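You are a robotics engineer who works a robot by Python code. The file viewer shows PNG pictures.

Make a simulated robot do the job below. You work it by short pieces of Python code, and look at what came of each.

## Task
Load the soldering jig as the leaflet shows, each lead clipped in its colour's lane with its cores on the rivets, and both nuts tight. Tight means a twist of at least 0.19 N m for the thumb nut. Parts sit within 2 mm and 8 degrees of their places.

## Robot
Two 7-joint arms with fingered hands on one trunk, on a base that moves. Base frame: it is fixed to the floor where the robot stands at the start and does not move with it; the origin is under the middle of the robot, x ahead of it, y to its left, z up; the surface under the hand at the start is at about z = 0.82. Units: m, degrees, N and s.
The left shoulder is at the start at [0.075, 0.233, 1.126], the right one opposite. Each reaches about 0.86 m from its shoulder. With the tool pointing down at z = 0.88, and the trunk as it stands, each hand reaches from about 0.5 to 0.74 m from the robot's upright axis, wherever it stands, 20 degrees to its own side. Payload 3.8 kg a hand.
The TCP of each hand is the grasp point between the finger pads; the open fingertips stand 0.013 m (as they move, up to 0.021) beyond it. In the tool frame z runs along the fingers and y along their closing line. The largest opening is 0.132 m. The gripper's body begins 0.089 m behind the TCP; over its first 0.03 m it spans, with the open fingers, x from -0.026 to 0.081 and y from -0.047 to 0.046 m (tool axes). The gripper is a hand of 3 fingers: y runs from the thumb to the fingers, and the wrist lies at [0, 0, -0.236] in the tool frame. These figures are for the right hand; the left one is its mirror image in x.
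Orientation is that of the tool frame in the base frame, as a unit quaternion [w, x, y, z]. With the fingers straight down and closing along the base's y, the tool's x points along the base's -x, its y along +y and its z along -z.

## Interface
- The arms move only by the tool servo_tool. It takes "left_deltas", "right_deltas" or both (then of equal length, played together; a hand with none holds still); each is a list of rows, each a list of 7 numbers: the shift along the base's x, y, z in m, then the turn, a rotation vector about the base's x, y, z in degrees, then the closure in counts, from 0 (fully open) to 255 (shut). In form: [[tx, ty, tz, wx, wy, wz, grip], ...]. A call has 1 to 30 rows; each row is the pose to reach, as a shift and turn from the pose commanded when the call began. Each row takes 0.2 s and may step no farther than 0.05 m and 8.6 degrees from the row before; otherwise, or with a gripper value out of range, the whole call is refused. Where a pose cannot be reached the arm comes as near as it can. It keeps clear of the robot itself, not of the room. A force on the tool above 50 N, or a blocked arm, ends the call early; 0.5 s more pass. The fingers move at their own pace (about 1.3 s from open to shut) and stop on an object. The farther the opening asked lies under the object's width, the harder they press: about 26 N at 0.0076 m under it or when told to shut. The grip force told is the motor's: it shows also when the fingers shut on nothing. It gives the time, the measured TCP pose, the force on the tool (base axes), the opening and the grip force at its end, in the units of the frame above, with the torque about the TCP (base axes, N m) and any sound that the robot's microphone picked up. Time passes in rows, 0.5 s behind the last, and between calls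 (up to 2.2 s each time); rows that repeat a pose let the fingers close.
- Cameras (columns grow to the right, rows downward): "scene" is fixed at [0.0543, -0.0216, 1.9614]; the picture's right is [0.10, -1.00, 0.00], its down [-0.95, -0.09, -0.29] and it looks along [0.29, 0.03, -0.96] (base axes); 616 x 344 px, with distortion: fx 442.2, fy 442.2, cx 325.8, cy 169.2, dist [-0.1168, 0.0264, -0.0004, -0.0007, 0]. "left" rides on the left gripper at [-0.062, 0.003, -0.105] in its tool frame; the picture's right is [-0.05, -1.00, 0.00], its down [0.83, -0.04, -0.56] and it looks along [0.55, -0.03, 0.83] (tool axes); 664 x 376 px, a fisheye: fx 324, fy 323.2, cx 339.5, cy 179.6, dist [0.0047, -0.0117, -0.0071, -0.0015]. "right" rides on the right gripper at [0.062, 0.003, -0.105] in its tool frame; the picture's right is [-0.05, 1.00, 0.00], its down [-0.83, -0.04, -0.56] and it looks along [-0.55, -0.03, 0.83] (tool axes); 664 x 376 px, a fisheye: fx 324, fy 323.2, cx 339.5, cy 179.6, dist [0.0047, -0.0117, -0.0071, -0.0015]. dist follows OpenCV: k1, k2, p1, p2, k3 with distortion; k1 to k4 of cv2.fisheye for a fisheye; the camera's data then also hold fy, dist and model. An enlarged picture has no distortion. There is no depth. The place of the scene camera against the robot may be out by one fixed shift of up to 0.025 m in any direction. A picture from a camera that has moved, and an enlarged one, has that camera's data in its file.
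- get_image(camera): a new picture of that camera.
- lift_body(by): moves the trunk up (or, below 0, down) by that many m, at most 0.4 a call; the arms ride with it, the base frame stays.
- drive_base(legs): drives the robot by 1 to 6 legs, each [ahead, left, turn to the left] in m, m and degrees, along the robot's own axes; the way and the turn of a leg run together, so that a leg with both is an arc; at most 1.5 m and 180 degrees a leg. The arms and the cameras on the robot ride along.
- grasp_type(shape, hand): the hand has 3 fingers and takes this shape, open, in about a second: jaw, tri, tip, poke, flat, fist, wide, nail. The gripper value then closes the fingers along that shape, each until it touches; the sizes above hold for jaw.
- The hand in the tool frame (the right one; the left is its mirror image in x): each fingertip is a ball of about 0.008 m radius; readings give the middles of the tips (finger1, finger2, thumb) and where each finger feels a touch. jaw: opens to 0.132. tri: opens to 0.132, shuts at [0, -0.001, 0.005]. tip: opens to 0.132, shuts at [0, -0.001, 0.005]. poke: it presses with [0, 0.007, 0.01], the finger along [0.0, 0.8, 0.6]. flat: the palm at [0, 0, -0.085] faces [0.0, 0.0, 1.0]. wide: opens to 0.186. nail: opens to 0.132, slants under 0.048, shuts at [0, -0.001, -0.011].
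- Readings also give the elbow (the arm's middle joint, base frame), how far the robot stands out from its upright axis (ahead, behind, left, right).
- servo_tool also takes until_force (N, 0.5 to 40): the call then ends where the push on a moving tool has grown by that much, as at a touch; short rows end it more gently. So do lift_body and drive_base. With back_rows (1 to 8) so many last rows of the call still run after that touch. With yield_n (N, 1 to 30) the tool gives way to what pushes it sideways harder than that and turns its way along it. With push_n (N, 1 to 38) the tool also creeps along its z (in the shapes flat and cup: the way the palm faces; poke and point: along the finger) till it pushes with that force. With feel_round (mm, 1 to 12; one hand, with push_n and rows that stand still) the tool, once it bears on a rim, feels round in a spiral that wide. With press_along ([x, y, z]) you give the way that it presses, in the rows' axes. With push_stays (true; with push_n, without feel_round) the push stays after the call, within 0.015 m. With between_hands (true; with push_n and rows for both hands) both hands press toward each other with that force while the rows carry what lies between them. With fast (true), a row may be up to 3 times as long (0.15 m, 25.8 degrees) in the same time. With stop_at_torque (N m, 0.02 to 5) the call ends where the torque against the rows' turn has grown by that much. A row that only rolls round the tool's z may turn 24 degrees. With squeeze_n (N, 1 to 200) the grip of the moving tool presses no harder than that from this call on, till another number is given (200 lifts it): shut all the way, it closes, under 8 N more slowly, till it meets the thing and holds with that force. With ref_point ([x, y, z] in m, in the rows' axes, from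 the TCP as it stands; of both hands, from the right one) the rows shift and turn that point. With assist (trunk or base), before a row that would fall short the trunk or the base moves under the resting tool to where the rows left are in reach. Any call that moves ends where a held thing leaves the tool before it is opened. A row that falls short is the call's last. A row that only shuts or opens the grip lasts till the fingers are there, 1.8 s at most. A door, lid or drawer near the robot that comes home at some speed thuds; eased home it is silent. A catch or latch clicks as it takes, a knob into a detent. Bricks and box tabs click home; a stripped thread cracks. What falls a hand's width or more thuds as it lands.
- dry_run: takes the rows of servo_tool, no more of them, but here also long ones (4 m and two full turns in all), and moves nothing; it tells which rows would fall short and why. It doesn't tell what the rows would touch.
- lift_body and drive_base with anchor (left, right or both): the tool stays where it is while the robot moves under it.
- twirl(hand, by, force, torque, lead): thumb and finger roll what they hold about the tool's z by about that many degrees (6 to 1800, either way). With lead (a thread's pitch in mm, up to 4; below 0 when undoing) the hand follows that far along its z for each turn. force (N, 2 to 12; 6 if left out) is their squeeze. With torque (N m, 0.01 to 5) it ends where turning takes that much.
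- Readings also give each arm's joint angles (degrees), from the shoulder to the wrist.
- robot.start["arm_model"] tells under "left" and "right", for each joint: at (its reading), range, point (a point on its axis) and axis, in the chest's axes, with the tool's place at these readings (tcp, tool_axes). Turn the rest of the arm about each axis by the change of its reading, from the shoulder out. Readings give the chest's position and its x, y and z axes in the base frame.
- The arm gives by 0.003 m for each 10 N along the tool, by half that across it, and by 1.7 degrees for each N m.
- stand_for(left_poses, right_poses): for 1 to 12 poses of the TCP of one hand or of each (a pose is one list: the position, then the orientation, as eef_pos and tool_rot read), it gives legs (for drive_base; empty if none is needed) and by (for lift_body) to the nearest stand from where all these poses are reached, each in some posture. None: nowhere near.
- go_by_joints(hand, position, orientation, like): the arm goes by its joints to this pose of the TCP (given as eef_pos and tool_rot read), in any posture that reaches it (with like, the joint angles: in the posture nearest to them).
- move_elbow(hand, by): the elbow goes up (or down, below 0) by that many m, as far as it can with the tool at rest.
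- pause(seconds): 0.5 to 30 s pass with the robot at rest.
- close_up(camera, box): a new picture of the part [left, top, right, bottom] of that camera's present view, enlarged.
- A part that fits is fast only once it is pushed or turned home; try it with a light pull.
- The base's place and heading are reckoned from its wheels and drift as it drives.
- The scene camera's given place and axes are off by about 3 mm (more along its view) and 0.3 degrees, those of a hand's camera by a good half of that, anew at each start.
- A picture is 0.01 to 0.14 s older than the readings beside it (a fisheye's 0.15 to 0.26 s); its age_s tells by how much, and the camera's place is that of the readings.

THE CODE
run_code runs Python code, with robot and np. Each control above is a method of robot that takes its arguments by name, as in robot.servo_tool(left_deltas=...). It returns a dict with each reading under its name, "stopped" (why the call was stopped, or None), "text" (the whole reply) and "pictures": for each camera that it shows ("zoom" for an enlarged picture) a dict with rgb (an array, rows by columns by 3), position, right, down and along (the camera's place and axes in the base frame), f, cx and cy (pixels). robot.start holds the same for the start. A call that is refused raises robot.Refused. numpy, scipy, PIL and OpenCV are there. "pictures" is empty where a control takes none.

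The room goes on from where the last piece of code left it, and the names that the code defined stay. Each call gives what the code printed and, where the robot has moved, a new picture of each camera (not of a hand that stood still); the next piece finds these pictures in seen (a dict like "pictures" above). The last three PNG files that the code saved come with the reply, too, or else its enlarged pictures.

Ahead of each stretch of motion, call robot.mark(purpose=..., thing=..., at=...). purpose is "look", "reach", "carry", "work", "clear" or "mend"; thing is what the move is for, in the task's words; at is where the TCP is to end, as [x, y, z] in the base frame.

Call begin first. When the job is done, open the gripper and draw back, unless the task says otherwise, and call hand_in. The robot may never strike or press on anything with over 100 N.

Request:
begin()

```text
The code runs in /workdir/runs/start0.
time_s: 0.0
left_eef_pos: [0.4331, -0.0789, 0.9871]
left_tool_rot: [-0.001, 0.0, 1.0, -0.001]
left_force: [-0.2, 0.4, 0.3]
left_moment: [0.02, -0.01, -0.02]
left_grip_width: 0.1323
left_grasp_force: 0.0
left_shape: jaw
left_fingertips: [[-0.0116, 0.0741, 0.0045], [0.0118, 0.0734, 0.0055], [0.0, -0.0748, 0.0043]]
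left_joint angles: [125.3, 29.7, -75.3, 89.0, -75.4, 91.6, -3.0]
left_elbow: [0.3874, 0.2196, 1.209]
right_eef_pos: [0.2495, -0.3614, 1.0876]
right_tool_rot: [0.001, 0.0, 1.0, -0.001]
right_force: [0.2, -0.2, 0.1]
right_moment: [0.0, -0.02, 0.03]
right_grip_width: 0.132
right_grasp_force: 0.1
right_shape: jaw
right_fingertips: [[0.0122, 0.0736, 0.0048], [-0.0118, 0.0741, 0.0049], [0.0007, -0.0754, 0.0036]]
right_joint angles: [-16.4, 99.2, 82.2, 128.8, -52.1, 115.2, 143.0]
right_elbow: [0.0719, -0.5584, 1.1821]
trunk travel left (down, up): [-0.41, 0.072]
robot x, y, heading: [0.0005, 0.0016, -0.2]
stands out: [0.52, 0.28, 0.304, 0.627]
chest position: [0.0299, 0.0, 1.111]
chest axes: [[0.9243, 0.0, -0.3817], [0.0, 1.0, 0.0], [0.3817, 0.0, 0.9243]]
at 0 s; pictures: scene, right, left
```

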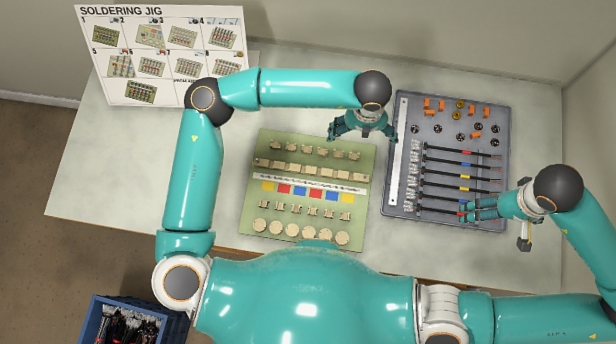

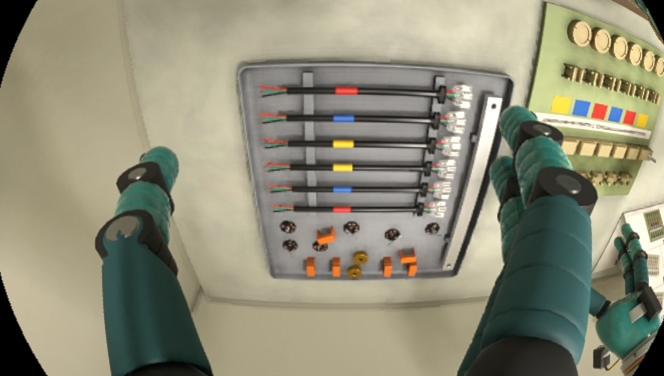

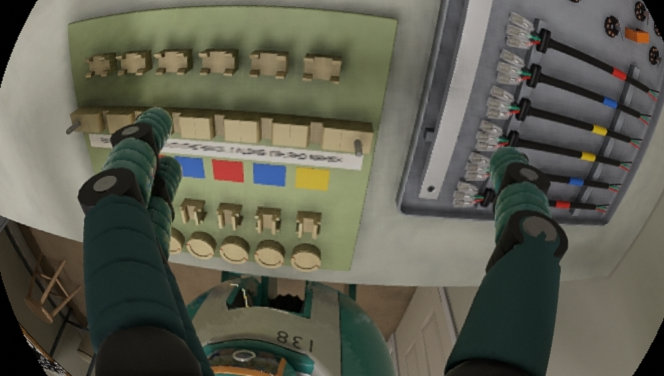

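```python
from PIL import Image
import cv2
def sv(p,name,scale=1):
    im=Image.fromarray(np.asarray(p['rgb'] if isinstance(p,dict) else p).astype(np.uint8))
    if scale!=1: im=im.resize((int(im.width*scale),int(im.height*scale)),Image.LANCZOS)
    im.save(name)
    return im.size
r=robot.close_up(camera='scene',box=[70,0,250,110]); print(r['text']); print(sv(r['pictures']['zoom'],'a.png'))
r=robot.close_up(camera='scene',box=[230,120,390,260]); print(sv(r['pictures']['zoom'],'b.png'))
r=robot.close_up(camera='scene',box=[370,80,530,240]); print(sv(r['pictures']['zoom'],'c.png'))
print(robot.start.keys()); print(robot.start['arm_model'])
```

```text
2.90 times; it has an f, cx and cy of its own
(616, 346)
(616, 346)
(616, 346)
dict_keys(['stopped', 'text', 'time_s', 'left_eef_pos', 'left_tool_rot', 'left_force', 'left_moment', 'left_grip_width', 'left_grasp_force', 'left_shape', 'left_fingertips', 'left_joint angles', 'left_elbow', 'right_eef_pos', 'right_tool_rot', 'right_force', 'right_moment', 'right_grip_width', 'right_grasp_force', 'right_shape', 'right_fingertips', 'right_joint angles', 'right_elbow', 'trunk travel left (down, up)', 'robot x, y, heading', 'stands out', 'chest position', 'chest axes', 'pictures', 'arm_model'])
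{'left': {'at': [125.26, 29.69, -75.27, 89.02, -75.39, 91.57, -2.97], 'range': [[-66.0, 170.0], [-23.0, 147.0], [-147.0, 147.0], [2.0, 144.0], [-164.0, 164.0], [-115.0, 115.0], [-172.0, 172.0]], 'point': [[0.02, 0.1739, 0.0], [0.0367, 0.2334, 0.0307], [0.1138, 0.2373, 0.089], [0.2944, 0.2168, 0.226], [0.3215, 0.1234, 0.2481], [0.3292, -0.0786, 0.2572], [0.3501, -0.0786, 0.2064]], 'axis': [[0.0, -0.9553, -0.2955], [-0.5773, -0.2413, 0.7801], [-0.7972, -0.0402, -0.6024], [0.6033, -0.0133, -0.7974], [-0.0377, 0.9983, -0.0451], [0.9231, 0.052, 0.3811], [-0.3816, 0.0, 0.9243]], 'slides': [False, False, False, False, False, False, False], 'tcp': [0.4193, -0.0786, 0.0387], 'tool_axes': [[-0.9243, -0.0003, -0.3816], [-0.0003, 1.0, -0.0001], [0.3816, 0.0, -0.9243]]}, 'right': {'at': [-16.41, 99.22, 82.21, 128.77, -52.14, 115.16, 142.97], 'range': [[-66.0, 170.0], [-23.0, 147.0], [-147.0, 147.0], [2.0, 144.0], [-164.0, 164.0], [-115.0, 115.0], [-172.0, 172.0]], 'point': [[0.02, -0.1739, 0.0], [0.0142, -0.2427, 0.0008], [0.0105, -0.338, 0.0168], [0.0137, -0.5564, 0.0809], [0.0529, -0.5077, 0.1586], [0.1221, -0.3615, 0.2802], [0.1431, -0.3615, 0.2294]], 'axis': [[0.0, -0.9553, 0.2955], [-0.9593, 0.0835, 0.2699], [-0.0392, -0.9854, 0.1656], [-0.9125, 0.1028, 0.3959], [0.342, 0.7228, 0.6006], [-0.7372, 0.6027, -0.3055], [0.3821, -0.0012, -0.9241]], 'slides': [False, False, False, False, False, False, False], 'tcp': [0.2124, -0.3618, 0.0618], 'tool_axes': [[-0.9241, 0.0006, -0.3821], [0.001, 1.0, -0.0009], [0.3821, -0.0012, -0.9241]]}}
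at 0 s; pictures: a.png, b.png, c.png
```

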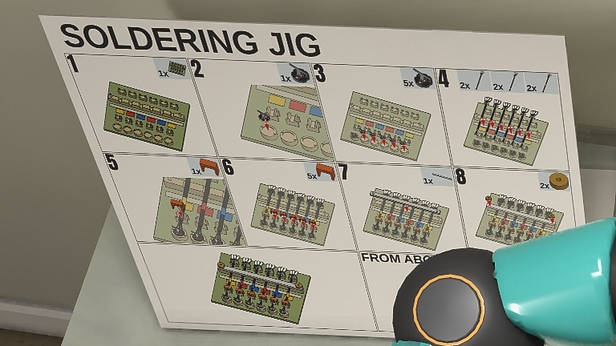

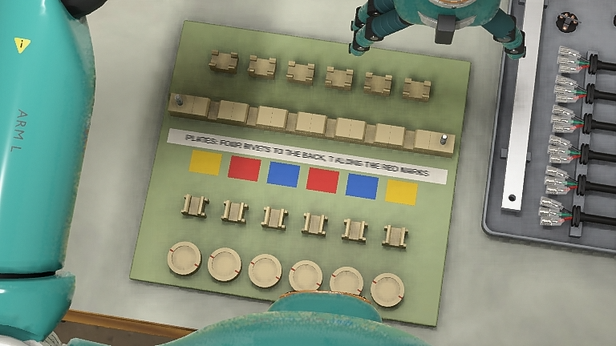

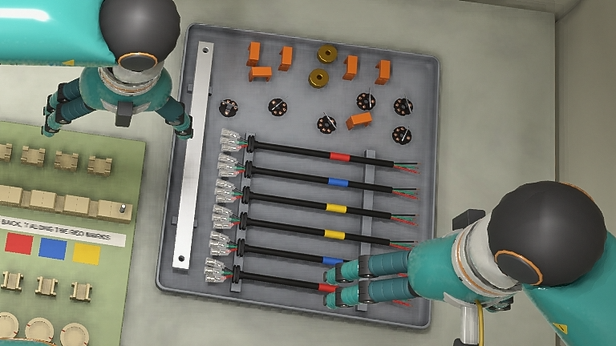

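```python
def cu(cam,box,name=None,scale=1):
    r=robot.close_up(camera=cam,box=[float(b) for b in box]); p=r['pictures']['zoom']
    if name: sv(p,name,scale)
    return p
cu('scene',[75,8,165,58],'a.png',2)
cu('scene',[155,8,245,58],'b.png',2)
cu('scene',[85,42,175,92],'c.png',2)
```

```text
at 0 s; pictures: a.png, b.png, c.png
```

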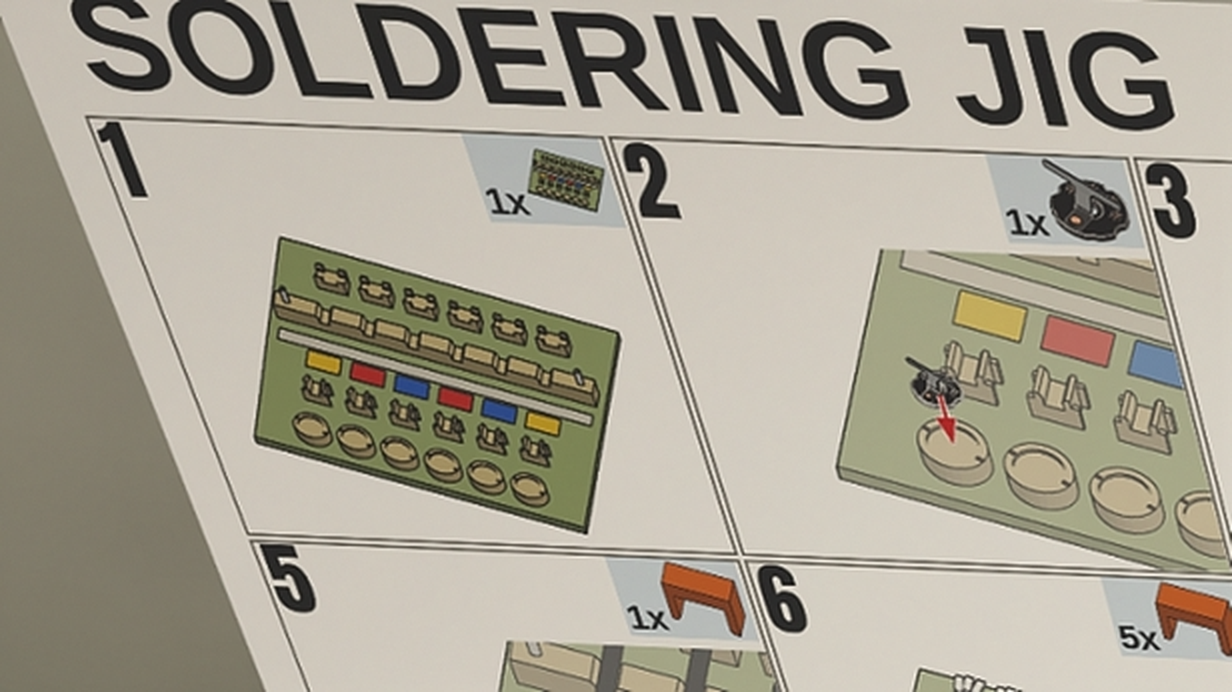

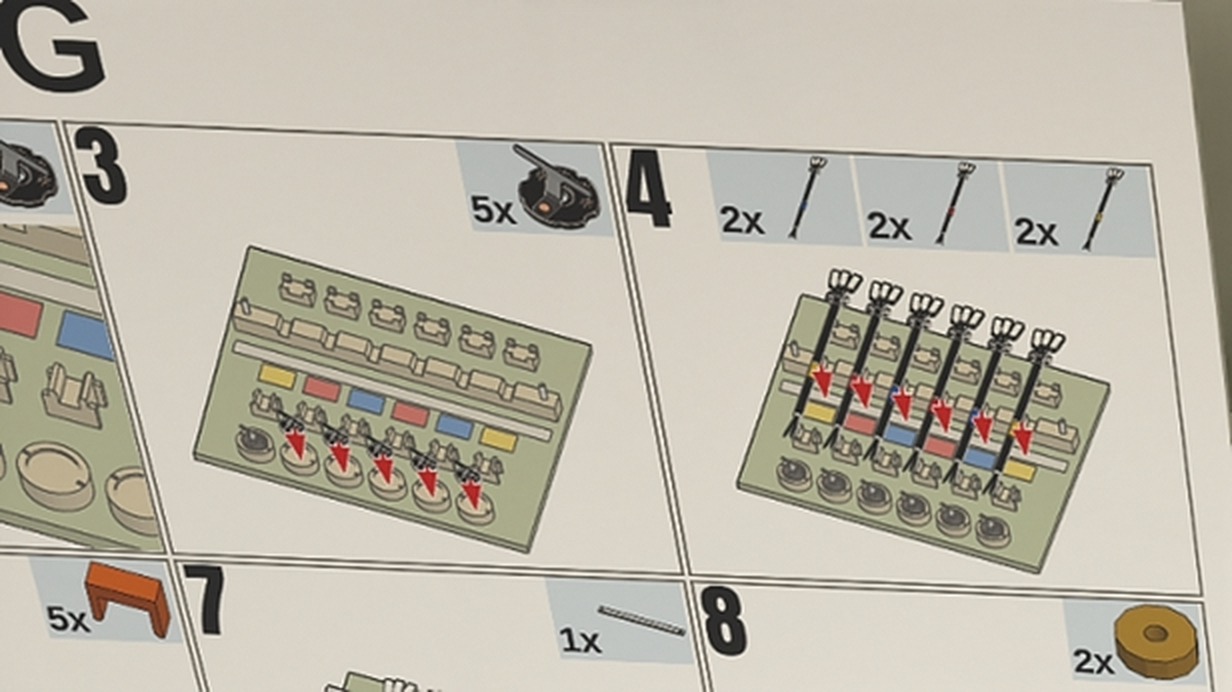

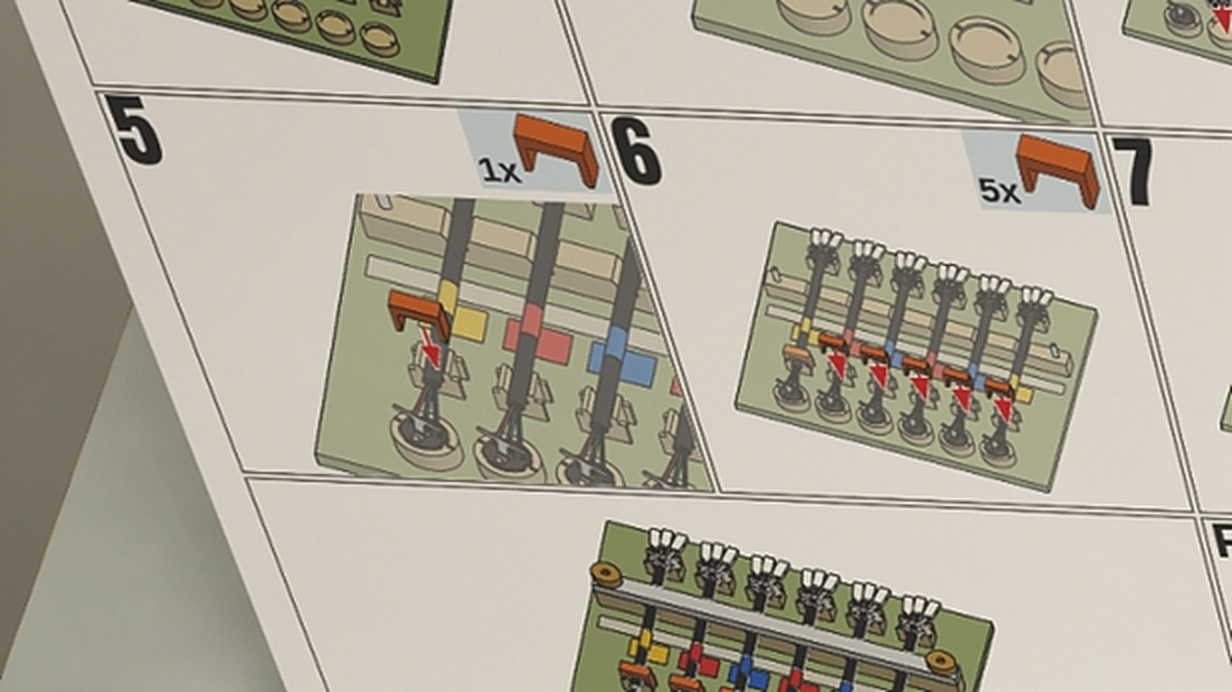

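```python
cu('scene',[160,42,250,92],'a.png',2)
cu('scene',[115,70,175,110],'b.png',2)
cu('scene',[165,70,255,115],'c.png',2)
```

```text
at 0 s; pictures: a.png, b.png, c.png
```

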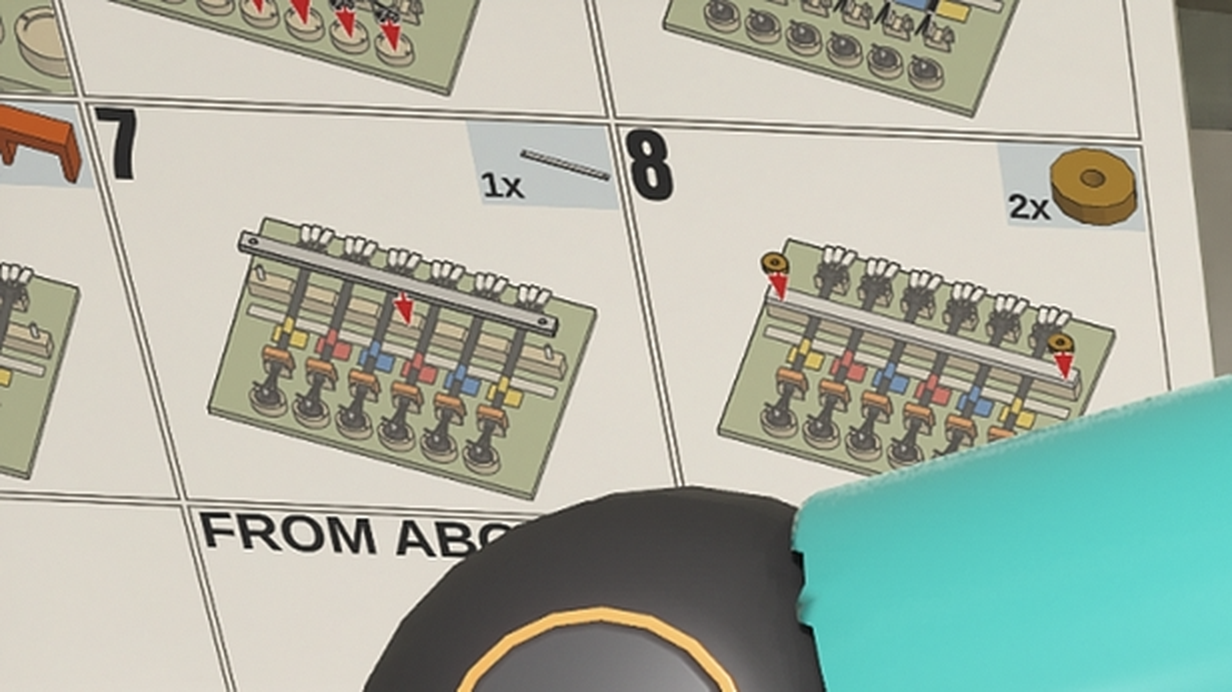

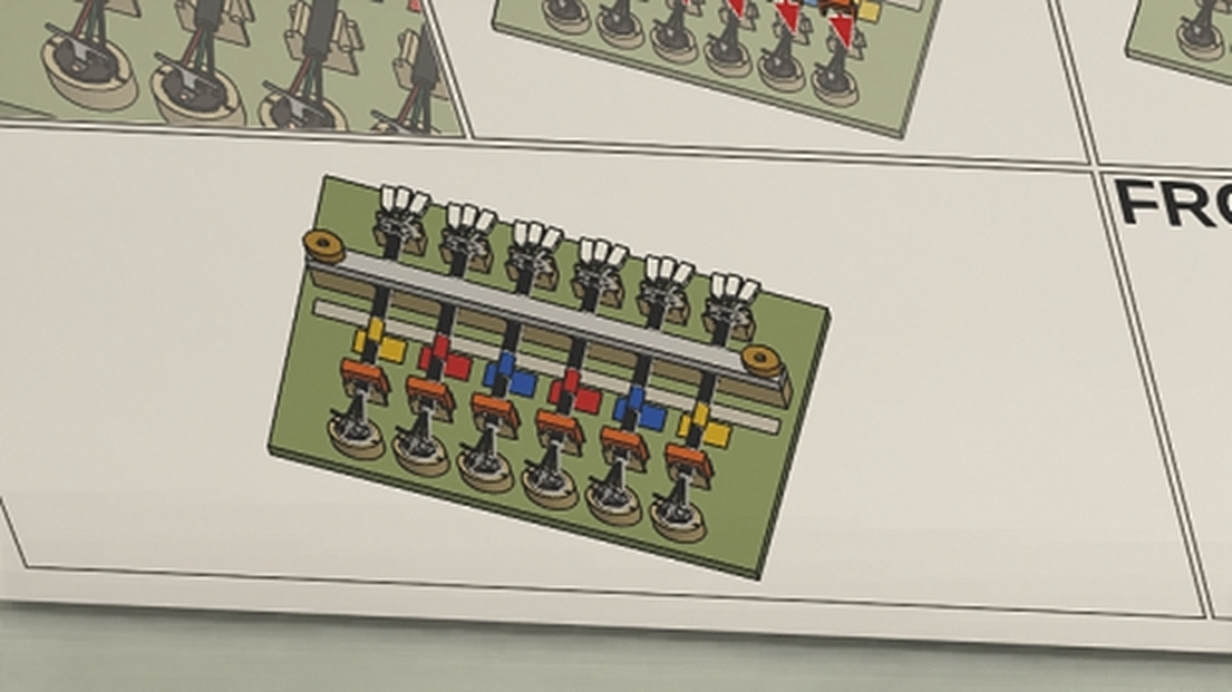

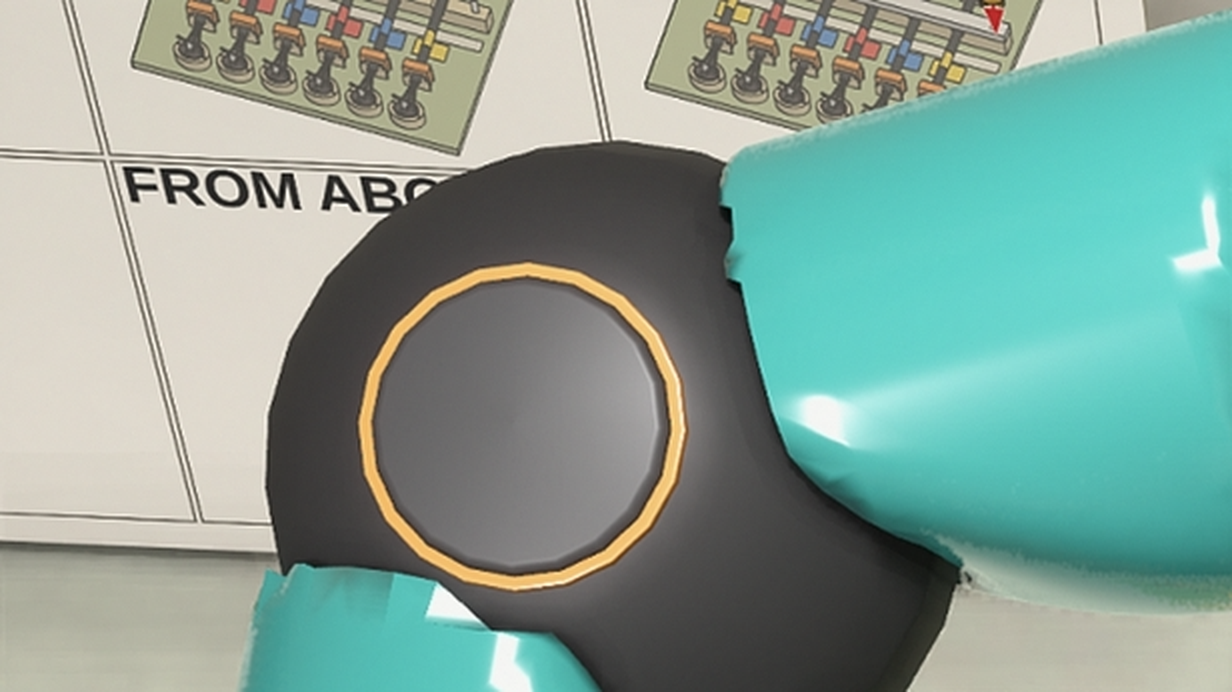

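```python
cu('scene',[240,195,310,245],'a.png',2)
cu('scene',[295,195,365,250],'b.png',2)
cu('scene',[245,135,375,205],'c.png',2)
```

```text
at 0 s; pictures: a.png, b.png, c.png
```

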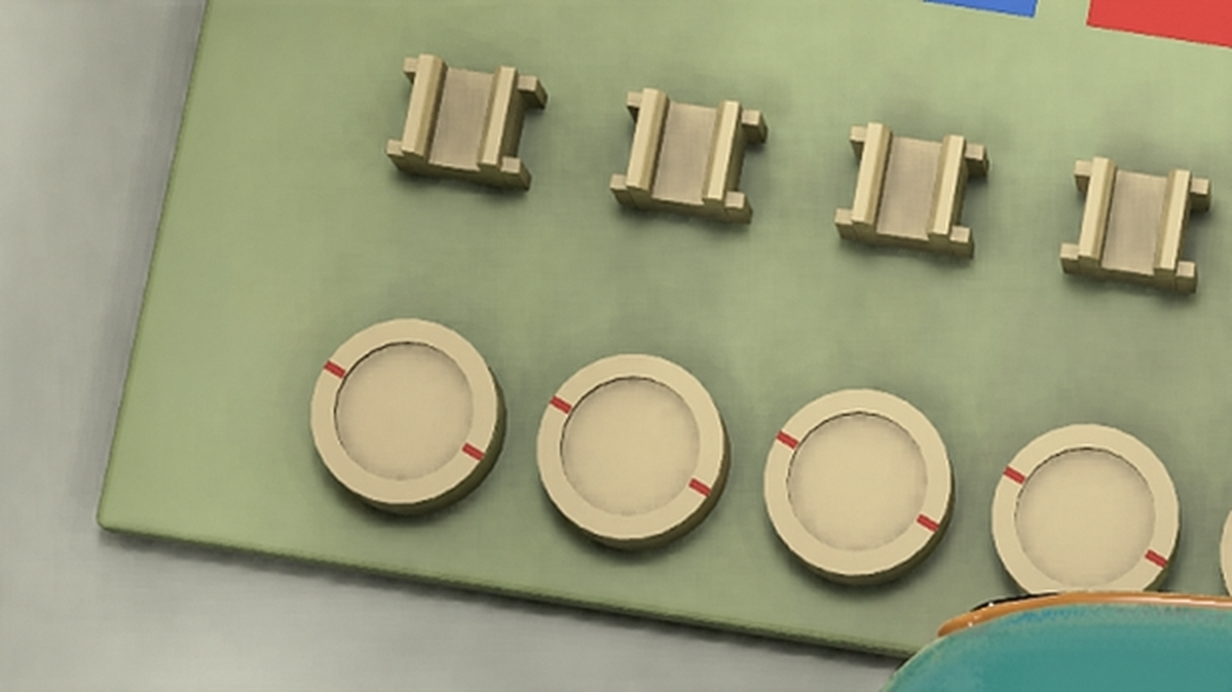

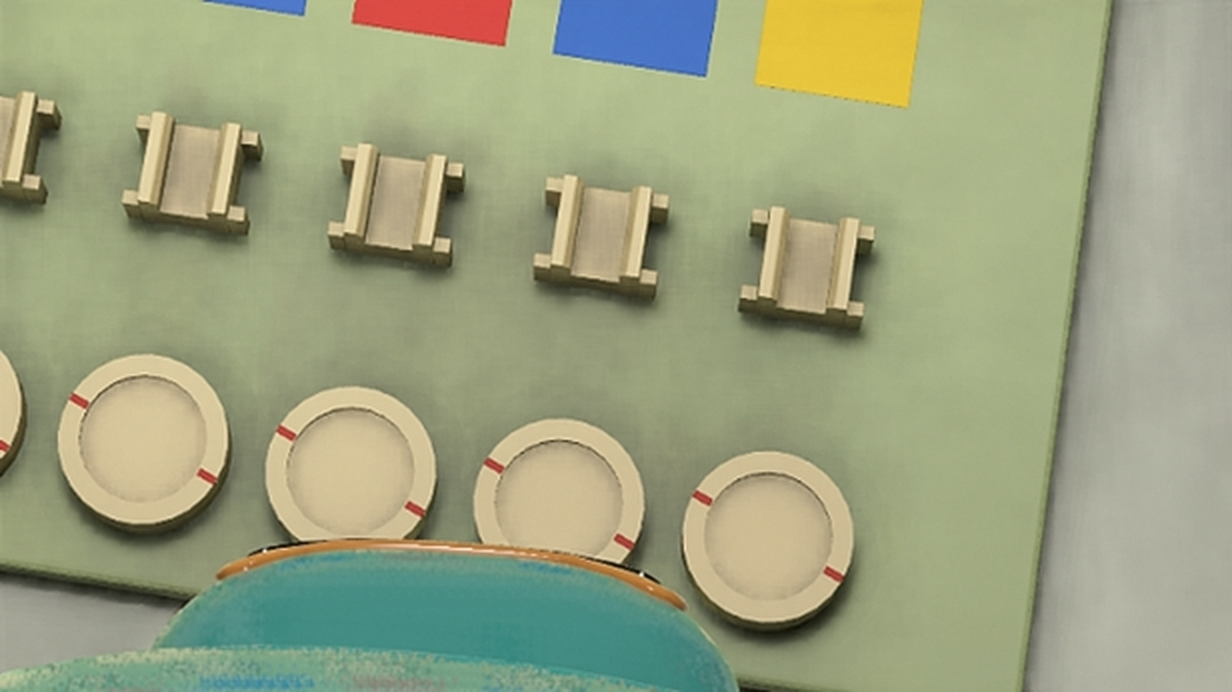

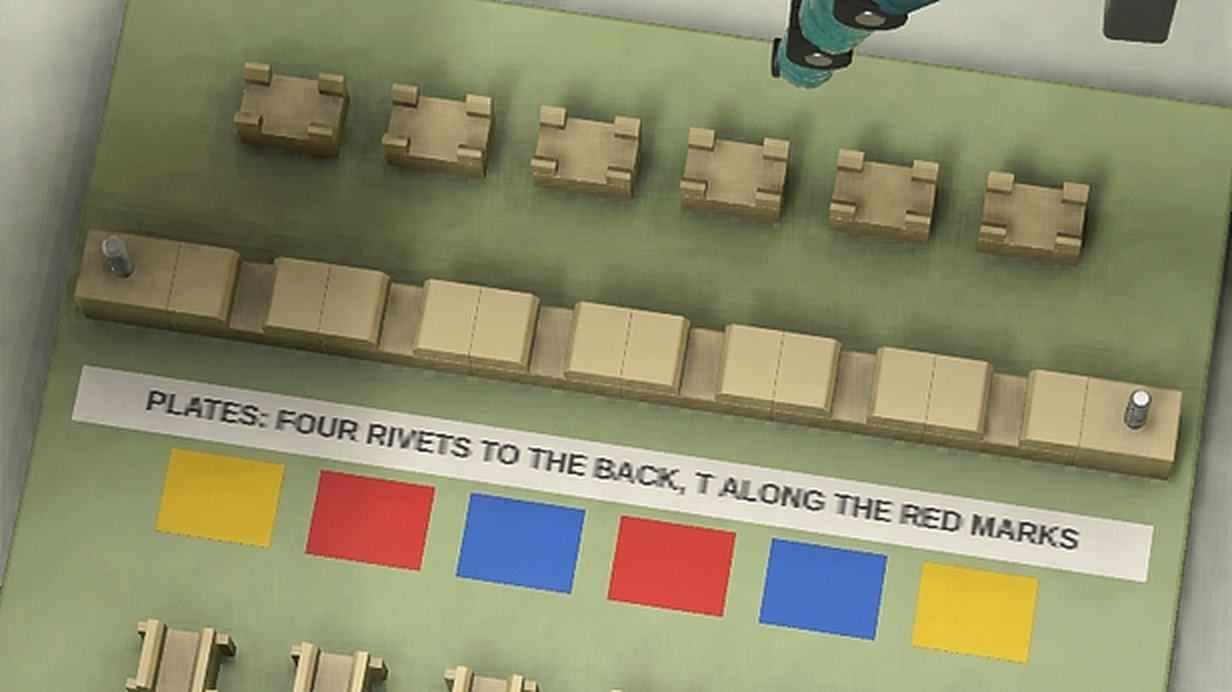

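```python
cu('scene',[405,92,475,145],'a.png',2)
cu('scene',[445,95,515,150],'b.png',2)
cu('scene',[400,135,510,190],'c.png',2)
```

```text
at 0 s; pictures: a.png, b.png, c.png
```

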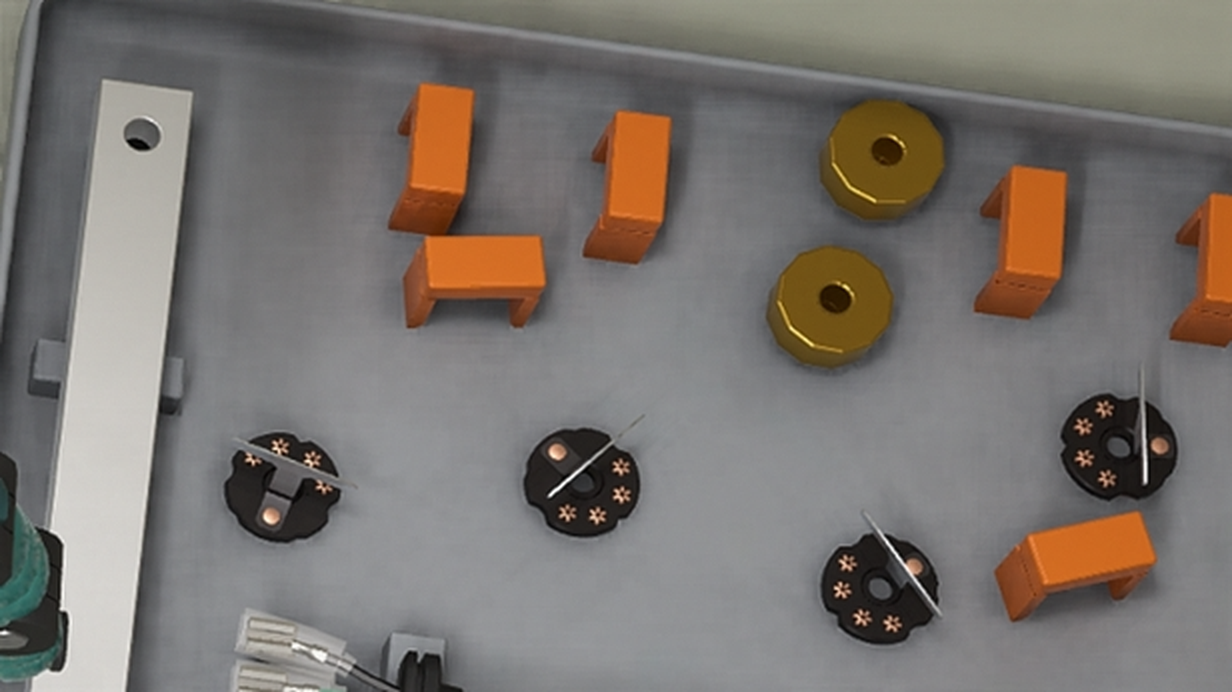

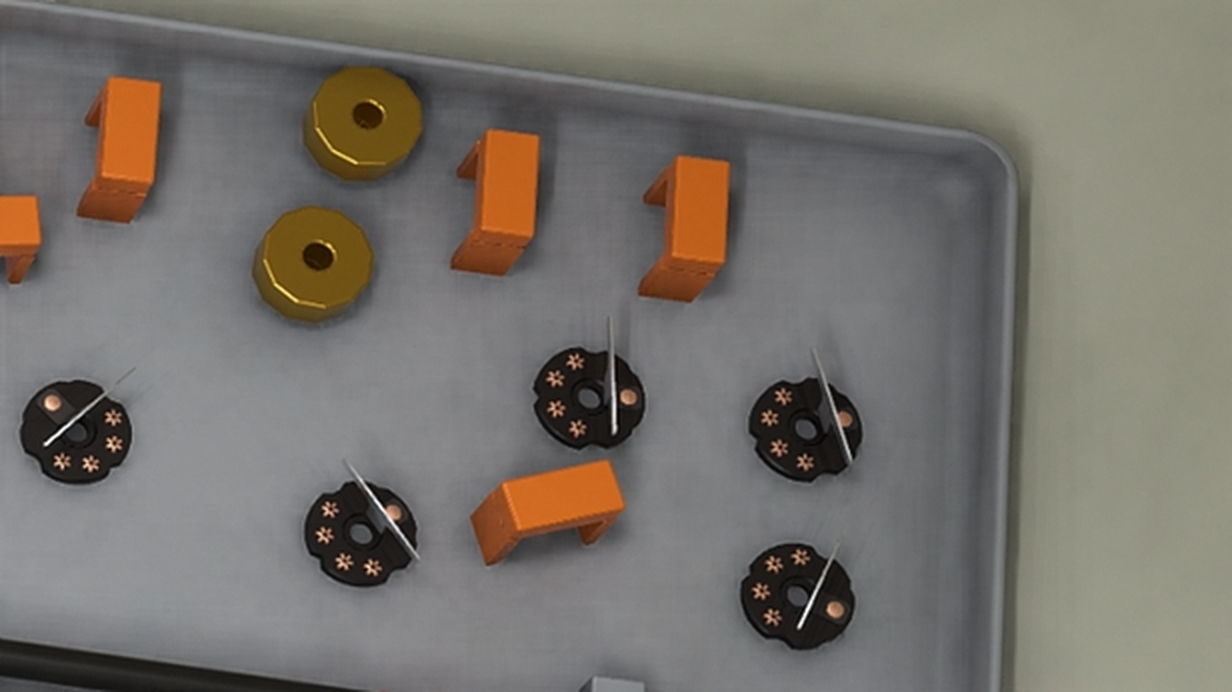

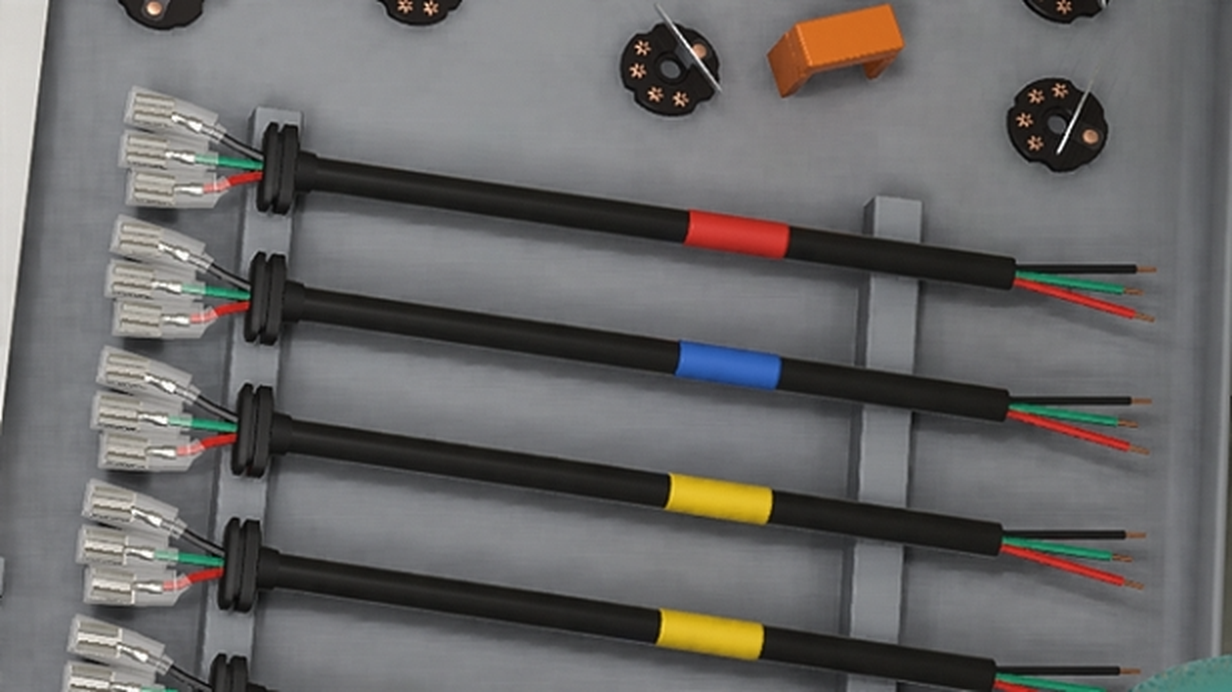

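```python
cu('right',[270,210,380,285],'a.png',2)
cu('right',[360,210,470,285],'b.png',2)
cu('left',[250,195,340,280],'c.png',2)
for k,v in robot.start['pictures'].items(): print(k,{a:b for a,b in v.items() if a!='rgb'})
```

```text
scene {'position': array([ 0.0543, -0.0216,  1.9614]), 'right': array([ 0.0963, -0.9954,  0.    ]), 'down': array([-0.9536, -0.0923, -0.2866]), 'along': array([ 0.2853,  0.0276, -0.9581]), 'f': 442.2, 'cx': 325.8, 'cy': 169.2, 'fy': 442.2, 'dist': array([-0.1168,  0.0264, -0.0004, -0.0007,  0.    ]), 'model': 'radial', 'age_s': 0.064}
right {'position': array([ 0.1874, -0.3592,  1.1924]), 'right': array([ 0.0524,  0.9986, -0.0012]), 'down': array([ 0.829 , -0.0429,  0.5576]), 'along': array([ 0.5568, -0.0302, -0.8301]), 'f': 324.0, 'cx': 339.5, 'cy': 179.6, 'fy': 323.2, 'dist': array([ 0.0047, -0.0117, -0.0071, -0.0015]), 'model': 'fisheye', 'age_s': 0.185}
left {'position': array([ 0.4929, -0.0766,  1.0933]), 'right': array([ 5.310e-02, -9.986e-01,  9.000e-04]), 'down': array([-0.8306, -0.0436,  0.5551]), 'along': array([-0.5543, -0.0302, -0.8318]), 'f': 324.0, 'cx': 339.5, 'cy': 179.6, 'fy': 323.2, 'dist': array([ 0.0047, -0.0117, -0.0071, -0.0015]), 'model': 'fisheye', 'age_s': 0.213}
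at 0 s; pictures: a.png, b.png, c.png
```

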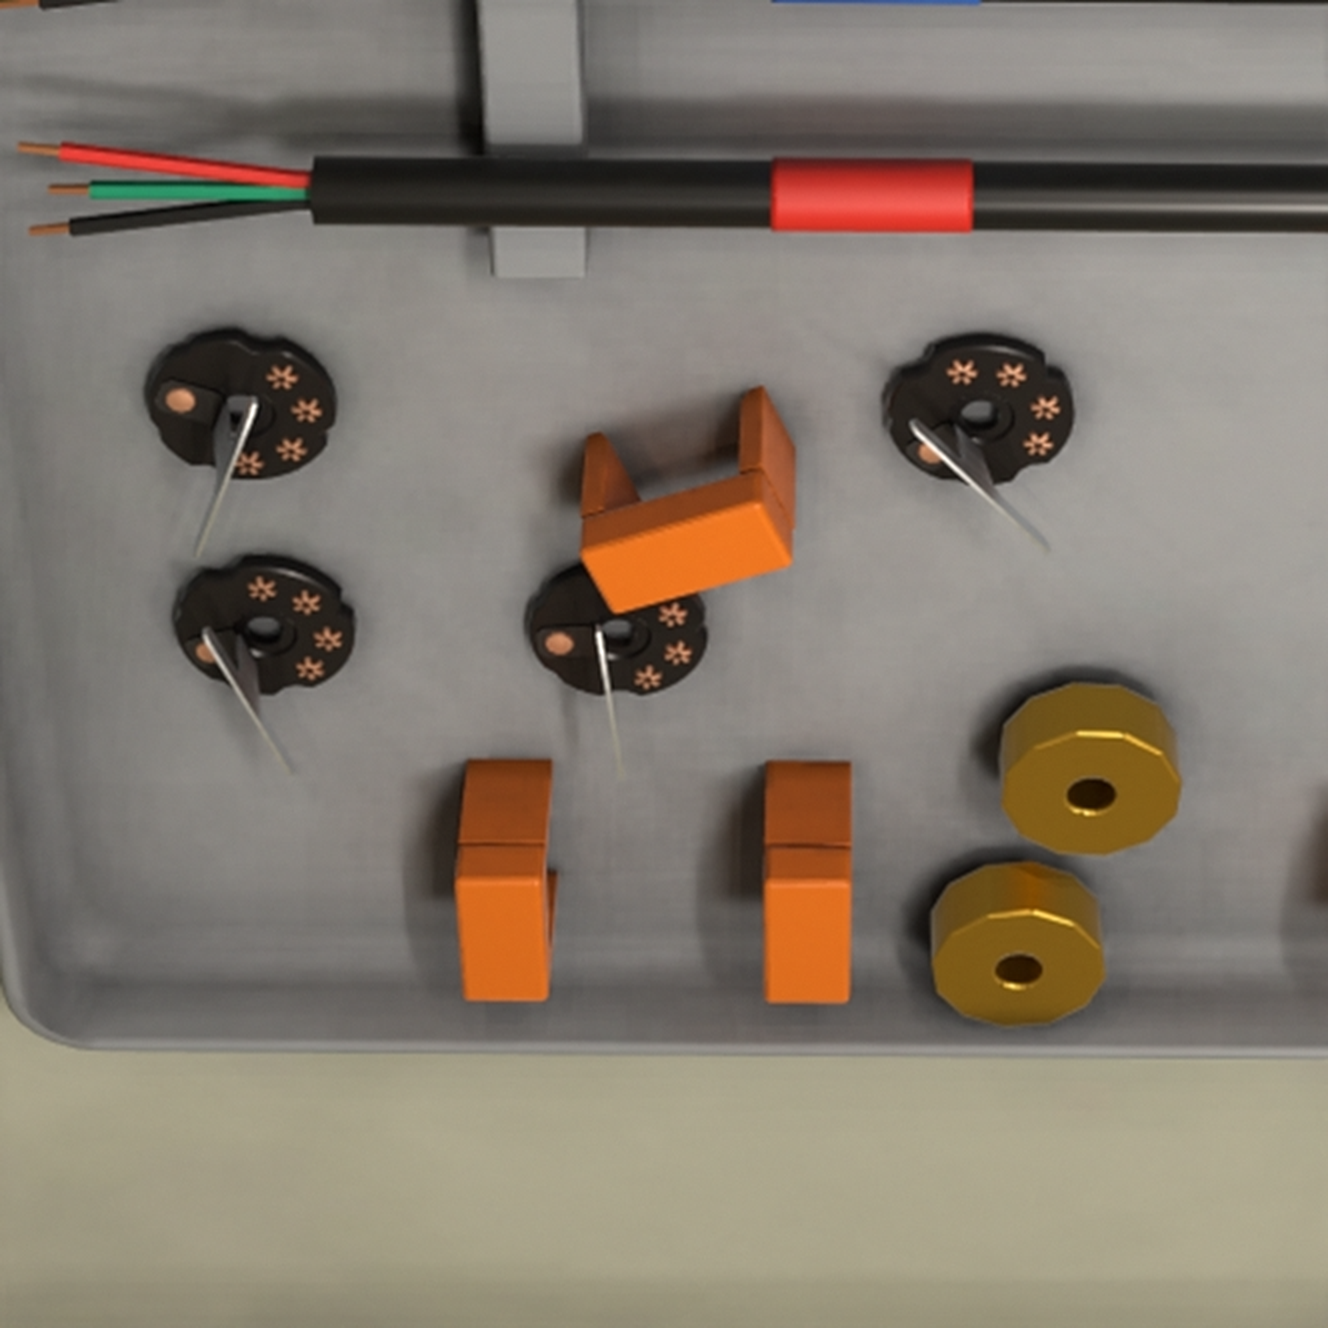

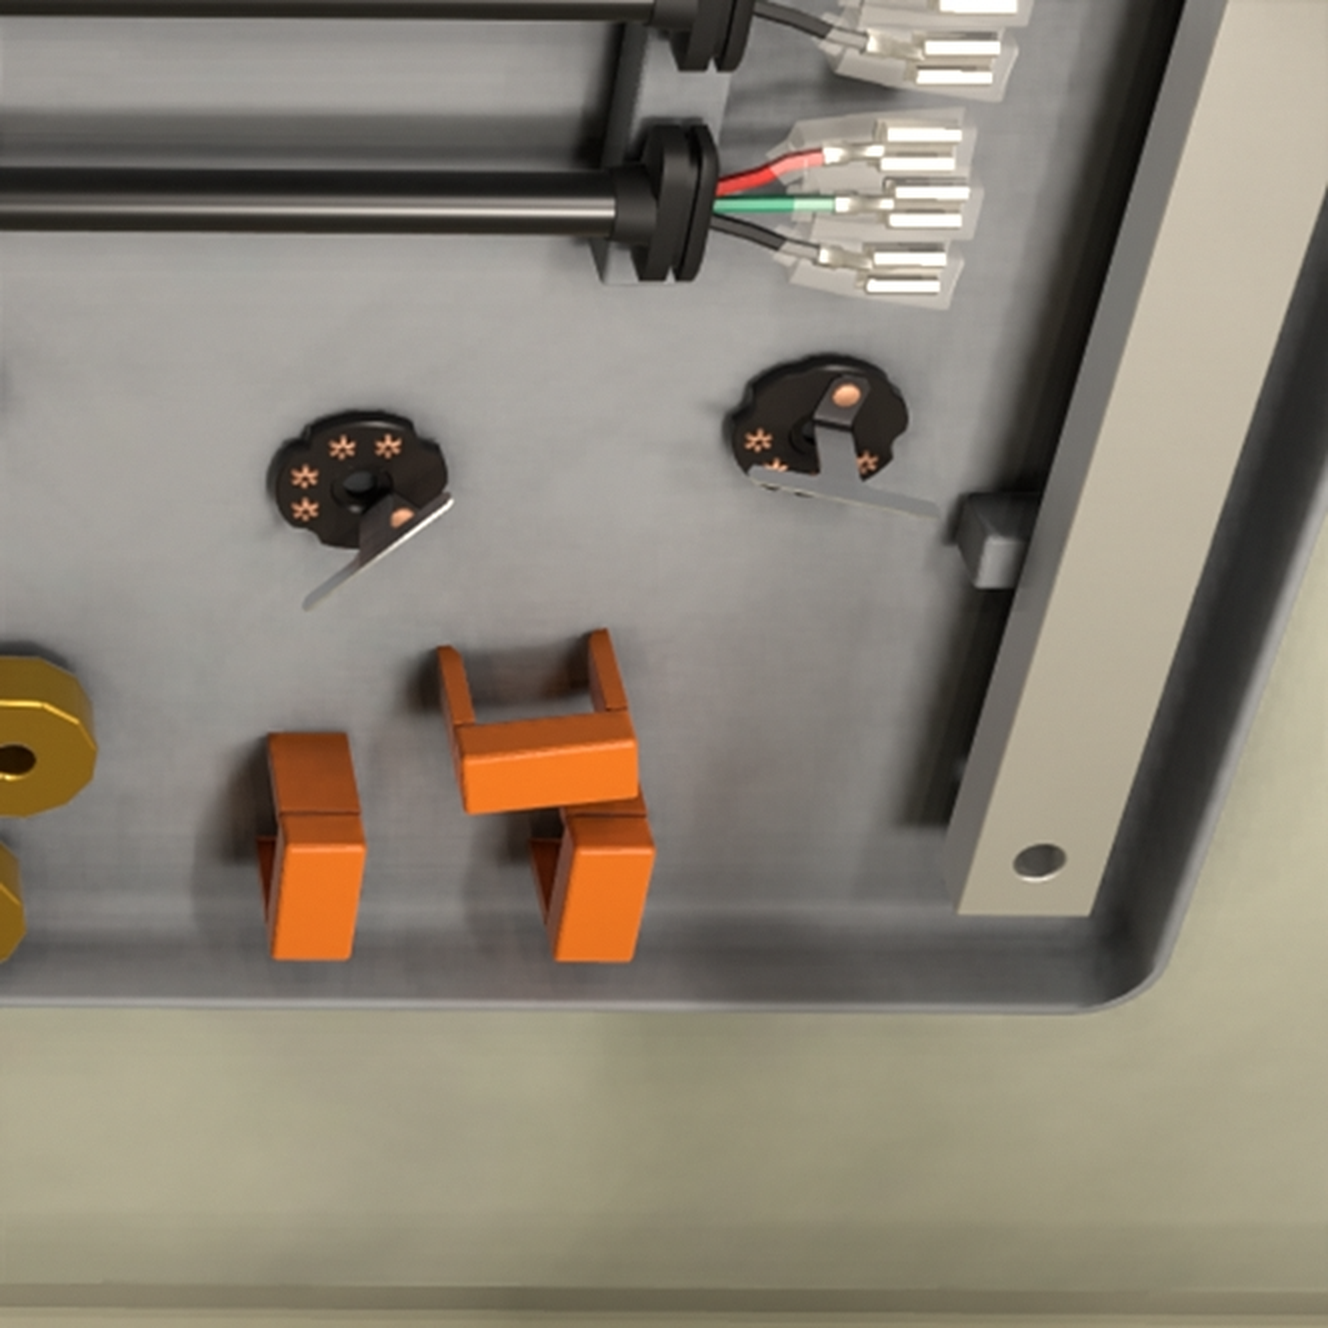

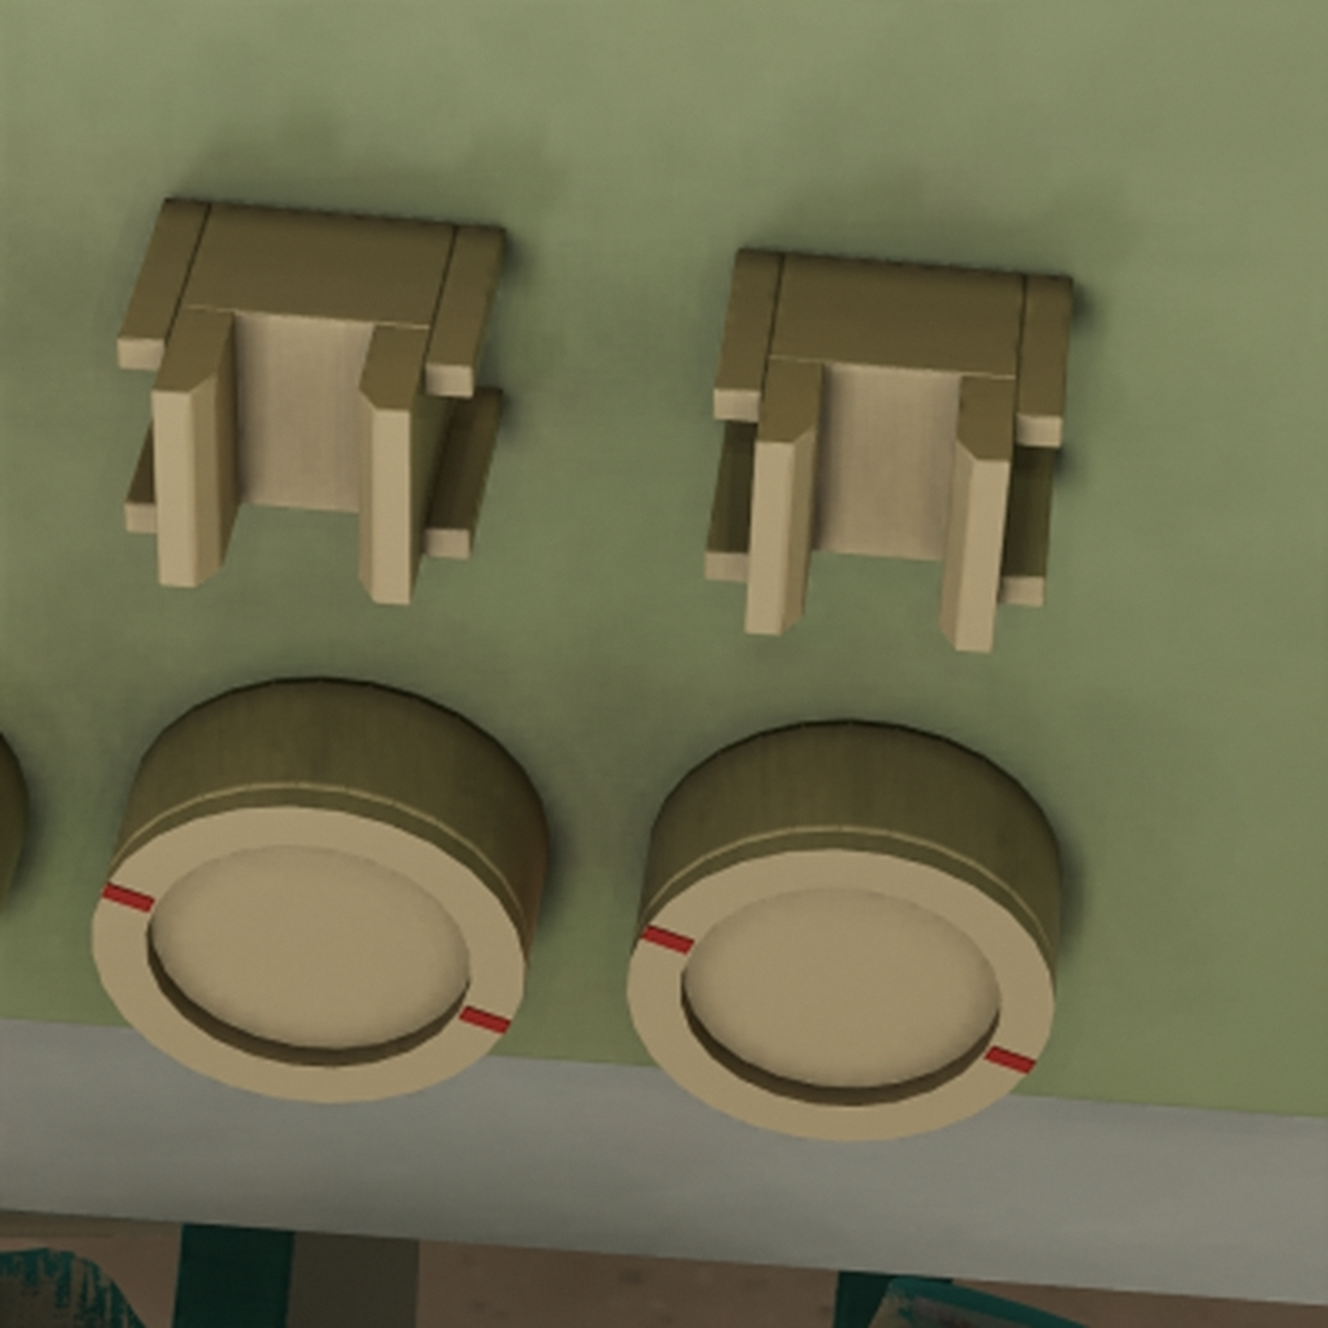

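```python
from scipy.spatial.transform import Rotation as Rot
from scipy.optimize import least_squares
import pickle, os
np.set_printoptions(precision=4,suppress=True,linewidth=160)
def camR(p): return np.array([p['right'],p['down'],p['along']],float)  # rows
def proj(p,X):
    X=np.atleast_2d(np.asarray(X,float)); c=(X-p['position'])@camR(p).T
    x=c[:,0]/c[:,2]; y=c[:,1]/c[:,2]; m=p.get('model'); d=p.get('dist')
    fy=p.get('fy',p['f'])
    if m=='fisheye' and d is not None:
        r=np.hypot(c[:,0],c[:,1]); th=np.arctan2(r,c[:,2]); td=th*(1+d[0]*th**2+d[1]*th**4+d[2]*th**6+d[3]*th**8)
        x=c[:,0]/np.maximum(r,1e-12)*td; y=c[:,1]/np.maximum(r,1e-12)*td
    elif d is not None and len(d)==5:
        r2=x*x+y*y; k=1+d[0]*r2+d[1]*r2**2+d[4]*r2**3
        x,y=x*k+2*d[2]*x*y+d[3]*(r2+2*x*x), y*k+d[2]*(r2+2*y*y)+2*d[3]*x*y
    return np.stack([p['f']*x+p['cx'],fy*y+p['cy']],1)
def ray(p,uv):
    uv=np.atleast_2d(np.asarray(uv,float)); m=p.get('model'); d=p.get('dist'); fy=p.get('fy',p['f'])
    K=np.array([[p['f'],0,p['cx']],[0,fy,p['cy']],[0,0,1.]])
    if m=='fisheye' and d is not None: n=cv2.fisheye.undistortPoints(uv[:,None,:],K,np.array(d,float))[:,0]
    elif d is not None and len(d)==5: n=cv2.undistortPoints(uv[:,None,:],K,np.array(d,float))[:,0]
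    else: n=np.stack([(uv[:,0]-p['cx'])/p['f'],(uv[:,1]-p['cy'])/fy],1)
    v=np.c_[n,np.ones(len(n))]@camR(p); return v/np.linalg.norm(v,axis=1,keepdims=True)
def onz(p,uv,z):
    v=ray(p,uv); t=(z-p['position'][2])/v[:,2]; return p['position']+v*t[:,None]
def tri(obs):
    A=np.zeros((3,3)); b=np.zeros(3)
    for p,uv in obs:
        v=ray(p,uv)[0]; M=np.eye(3)-np.outer(v,v); A+=M; b+=M@p['position']
    X=np.linalg.solve(A,b)
    res=[np.linalg.norm(np.cross(ray(p,uv)[0],X-p['position'])) for p,uv in obs]
    return X,np.array(res)
p=cu('right',[270,210,380,285]); print({a:b for a,b in p.items() if a!='rgb'},p['rgb'].shape)
p=cu('scene',[405,92,475,145]); print({a:b for a,b in p.items() if a!='rgb'},p['rgb'].shape)
S0=robot.start['pictures']
print(onz(S0['scene'],[[259,225],[342,237],[262,161],[360,177],[415,128],[495,142],[427,147],[500,157]],0.83))
```

```text
{'position': array([ 0.1874, -0.3592,  1.1924]), 'right': array([ 0.0524,  0.9986, -0.0012]), 'down': array([ 0.829 , -0.0429,  0.5576]), 'along': array([ 0.5568, -0.0302, -0.8301]), 'f': 1862.5, 'cx': 420.9, 'cy': -75.9, 'age_s': 0.185} (664, 664, 3)
{'position': array([ 0.0543, -0.0216,  1.9614]), 'right': array([ 0.0963, -0.9954,  0.    ]), 'down': array([-0.9536, -0.0923, -0.2866]), 'along': array([ 0.2853,  0.0276, -0.9581]), 'f': 2826.8, 'cx': -432.0, 'cy': 501.7, 'age_s': 0.064} (346, 616, 3)
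[[ 0.2247  0.1683  0.83  ]
 [ 0.2148 -0.0478  0.83  ]
 [ 0.3976  0.1841  0.83  ]
 [ 0.3784 -0.0816  0.83  ]
 [ 0.5332 -0.223   0.83  ]
 [ 0.5146 -0.4483  0.83  ]
 [ 0.4807 -0.2579  0.83  ]
 [ 0.472  -0.4617  0.83  ]]
at 0 s; pictures: 020_zoom.png, 021_zoom.png
```

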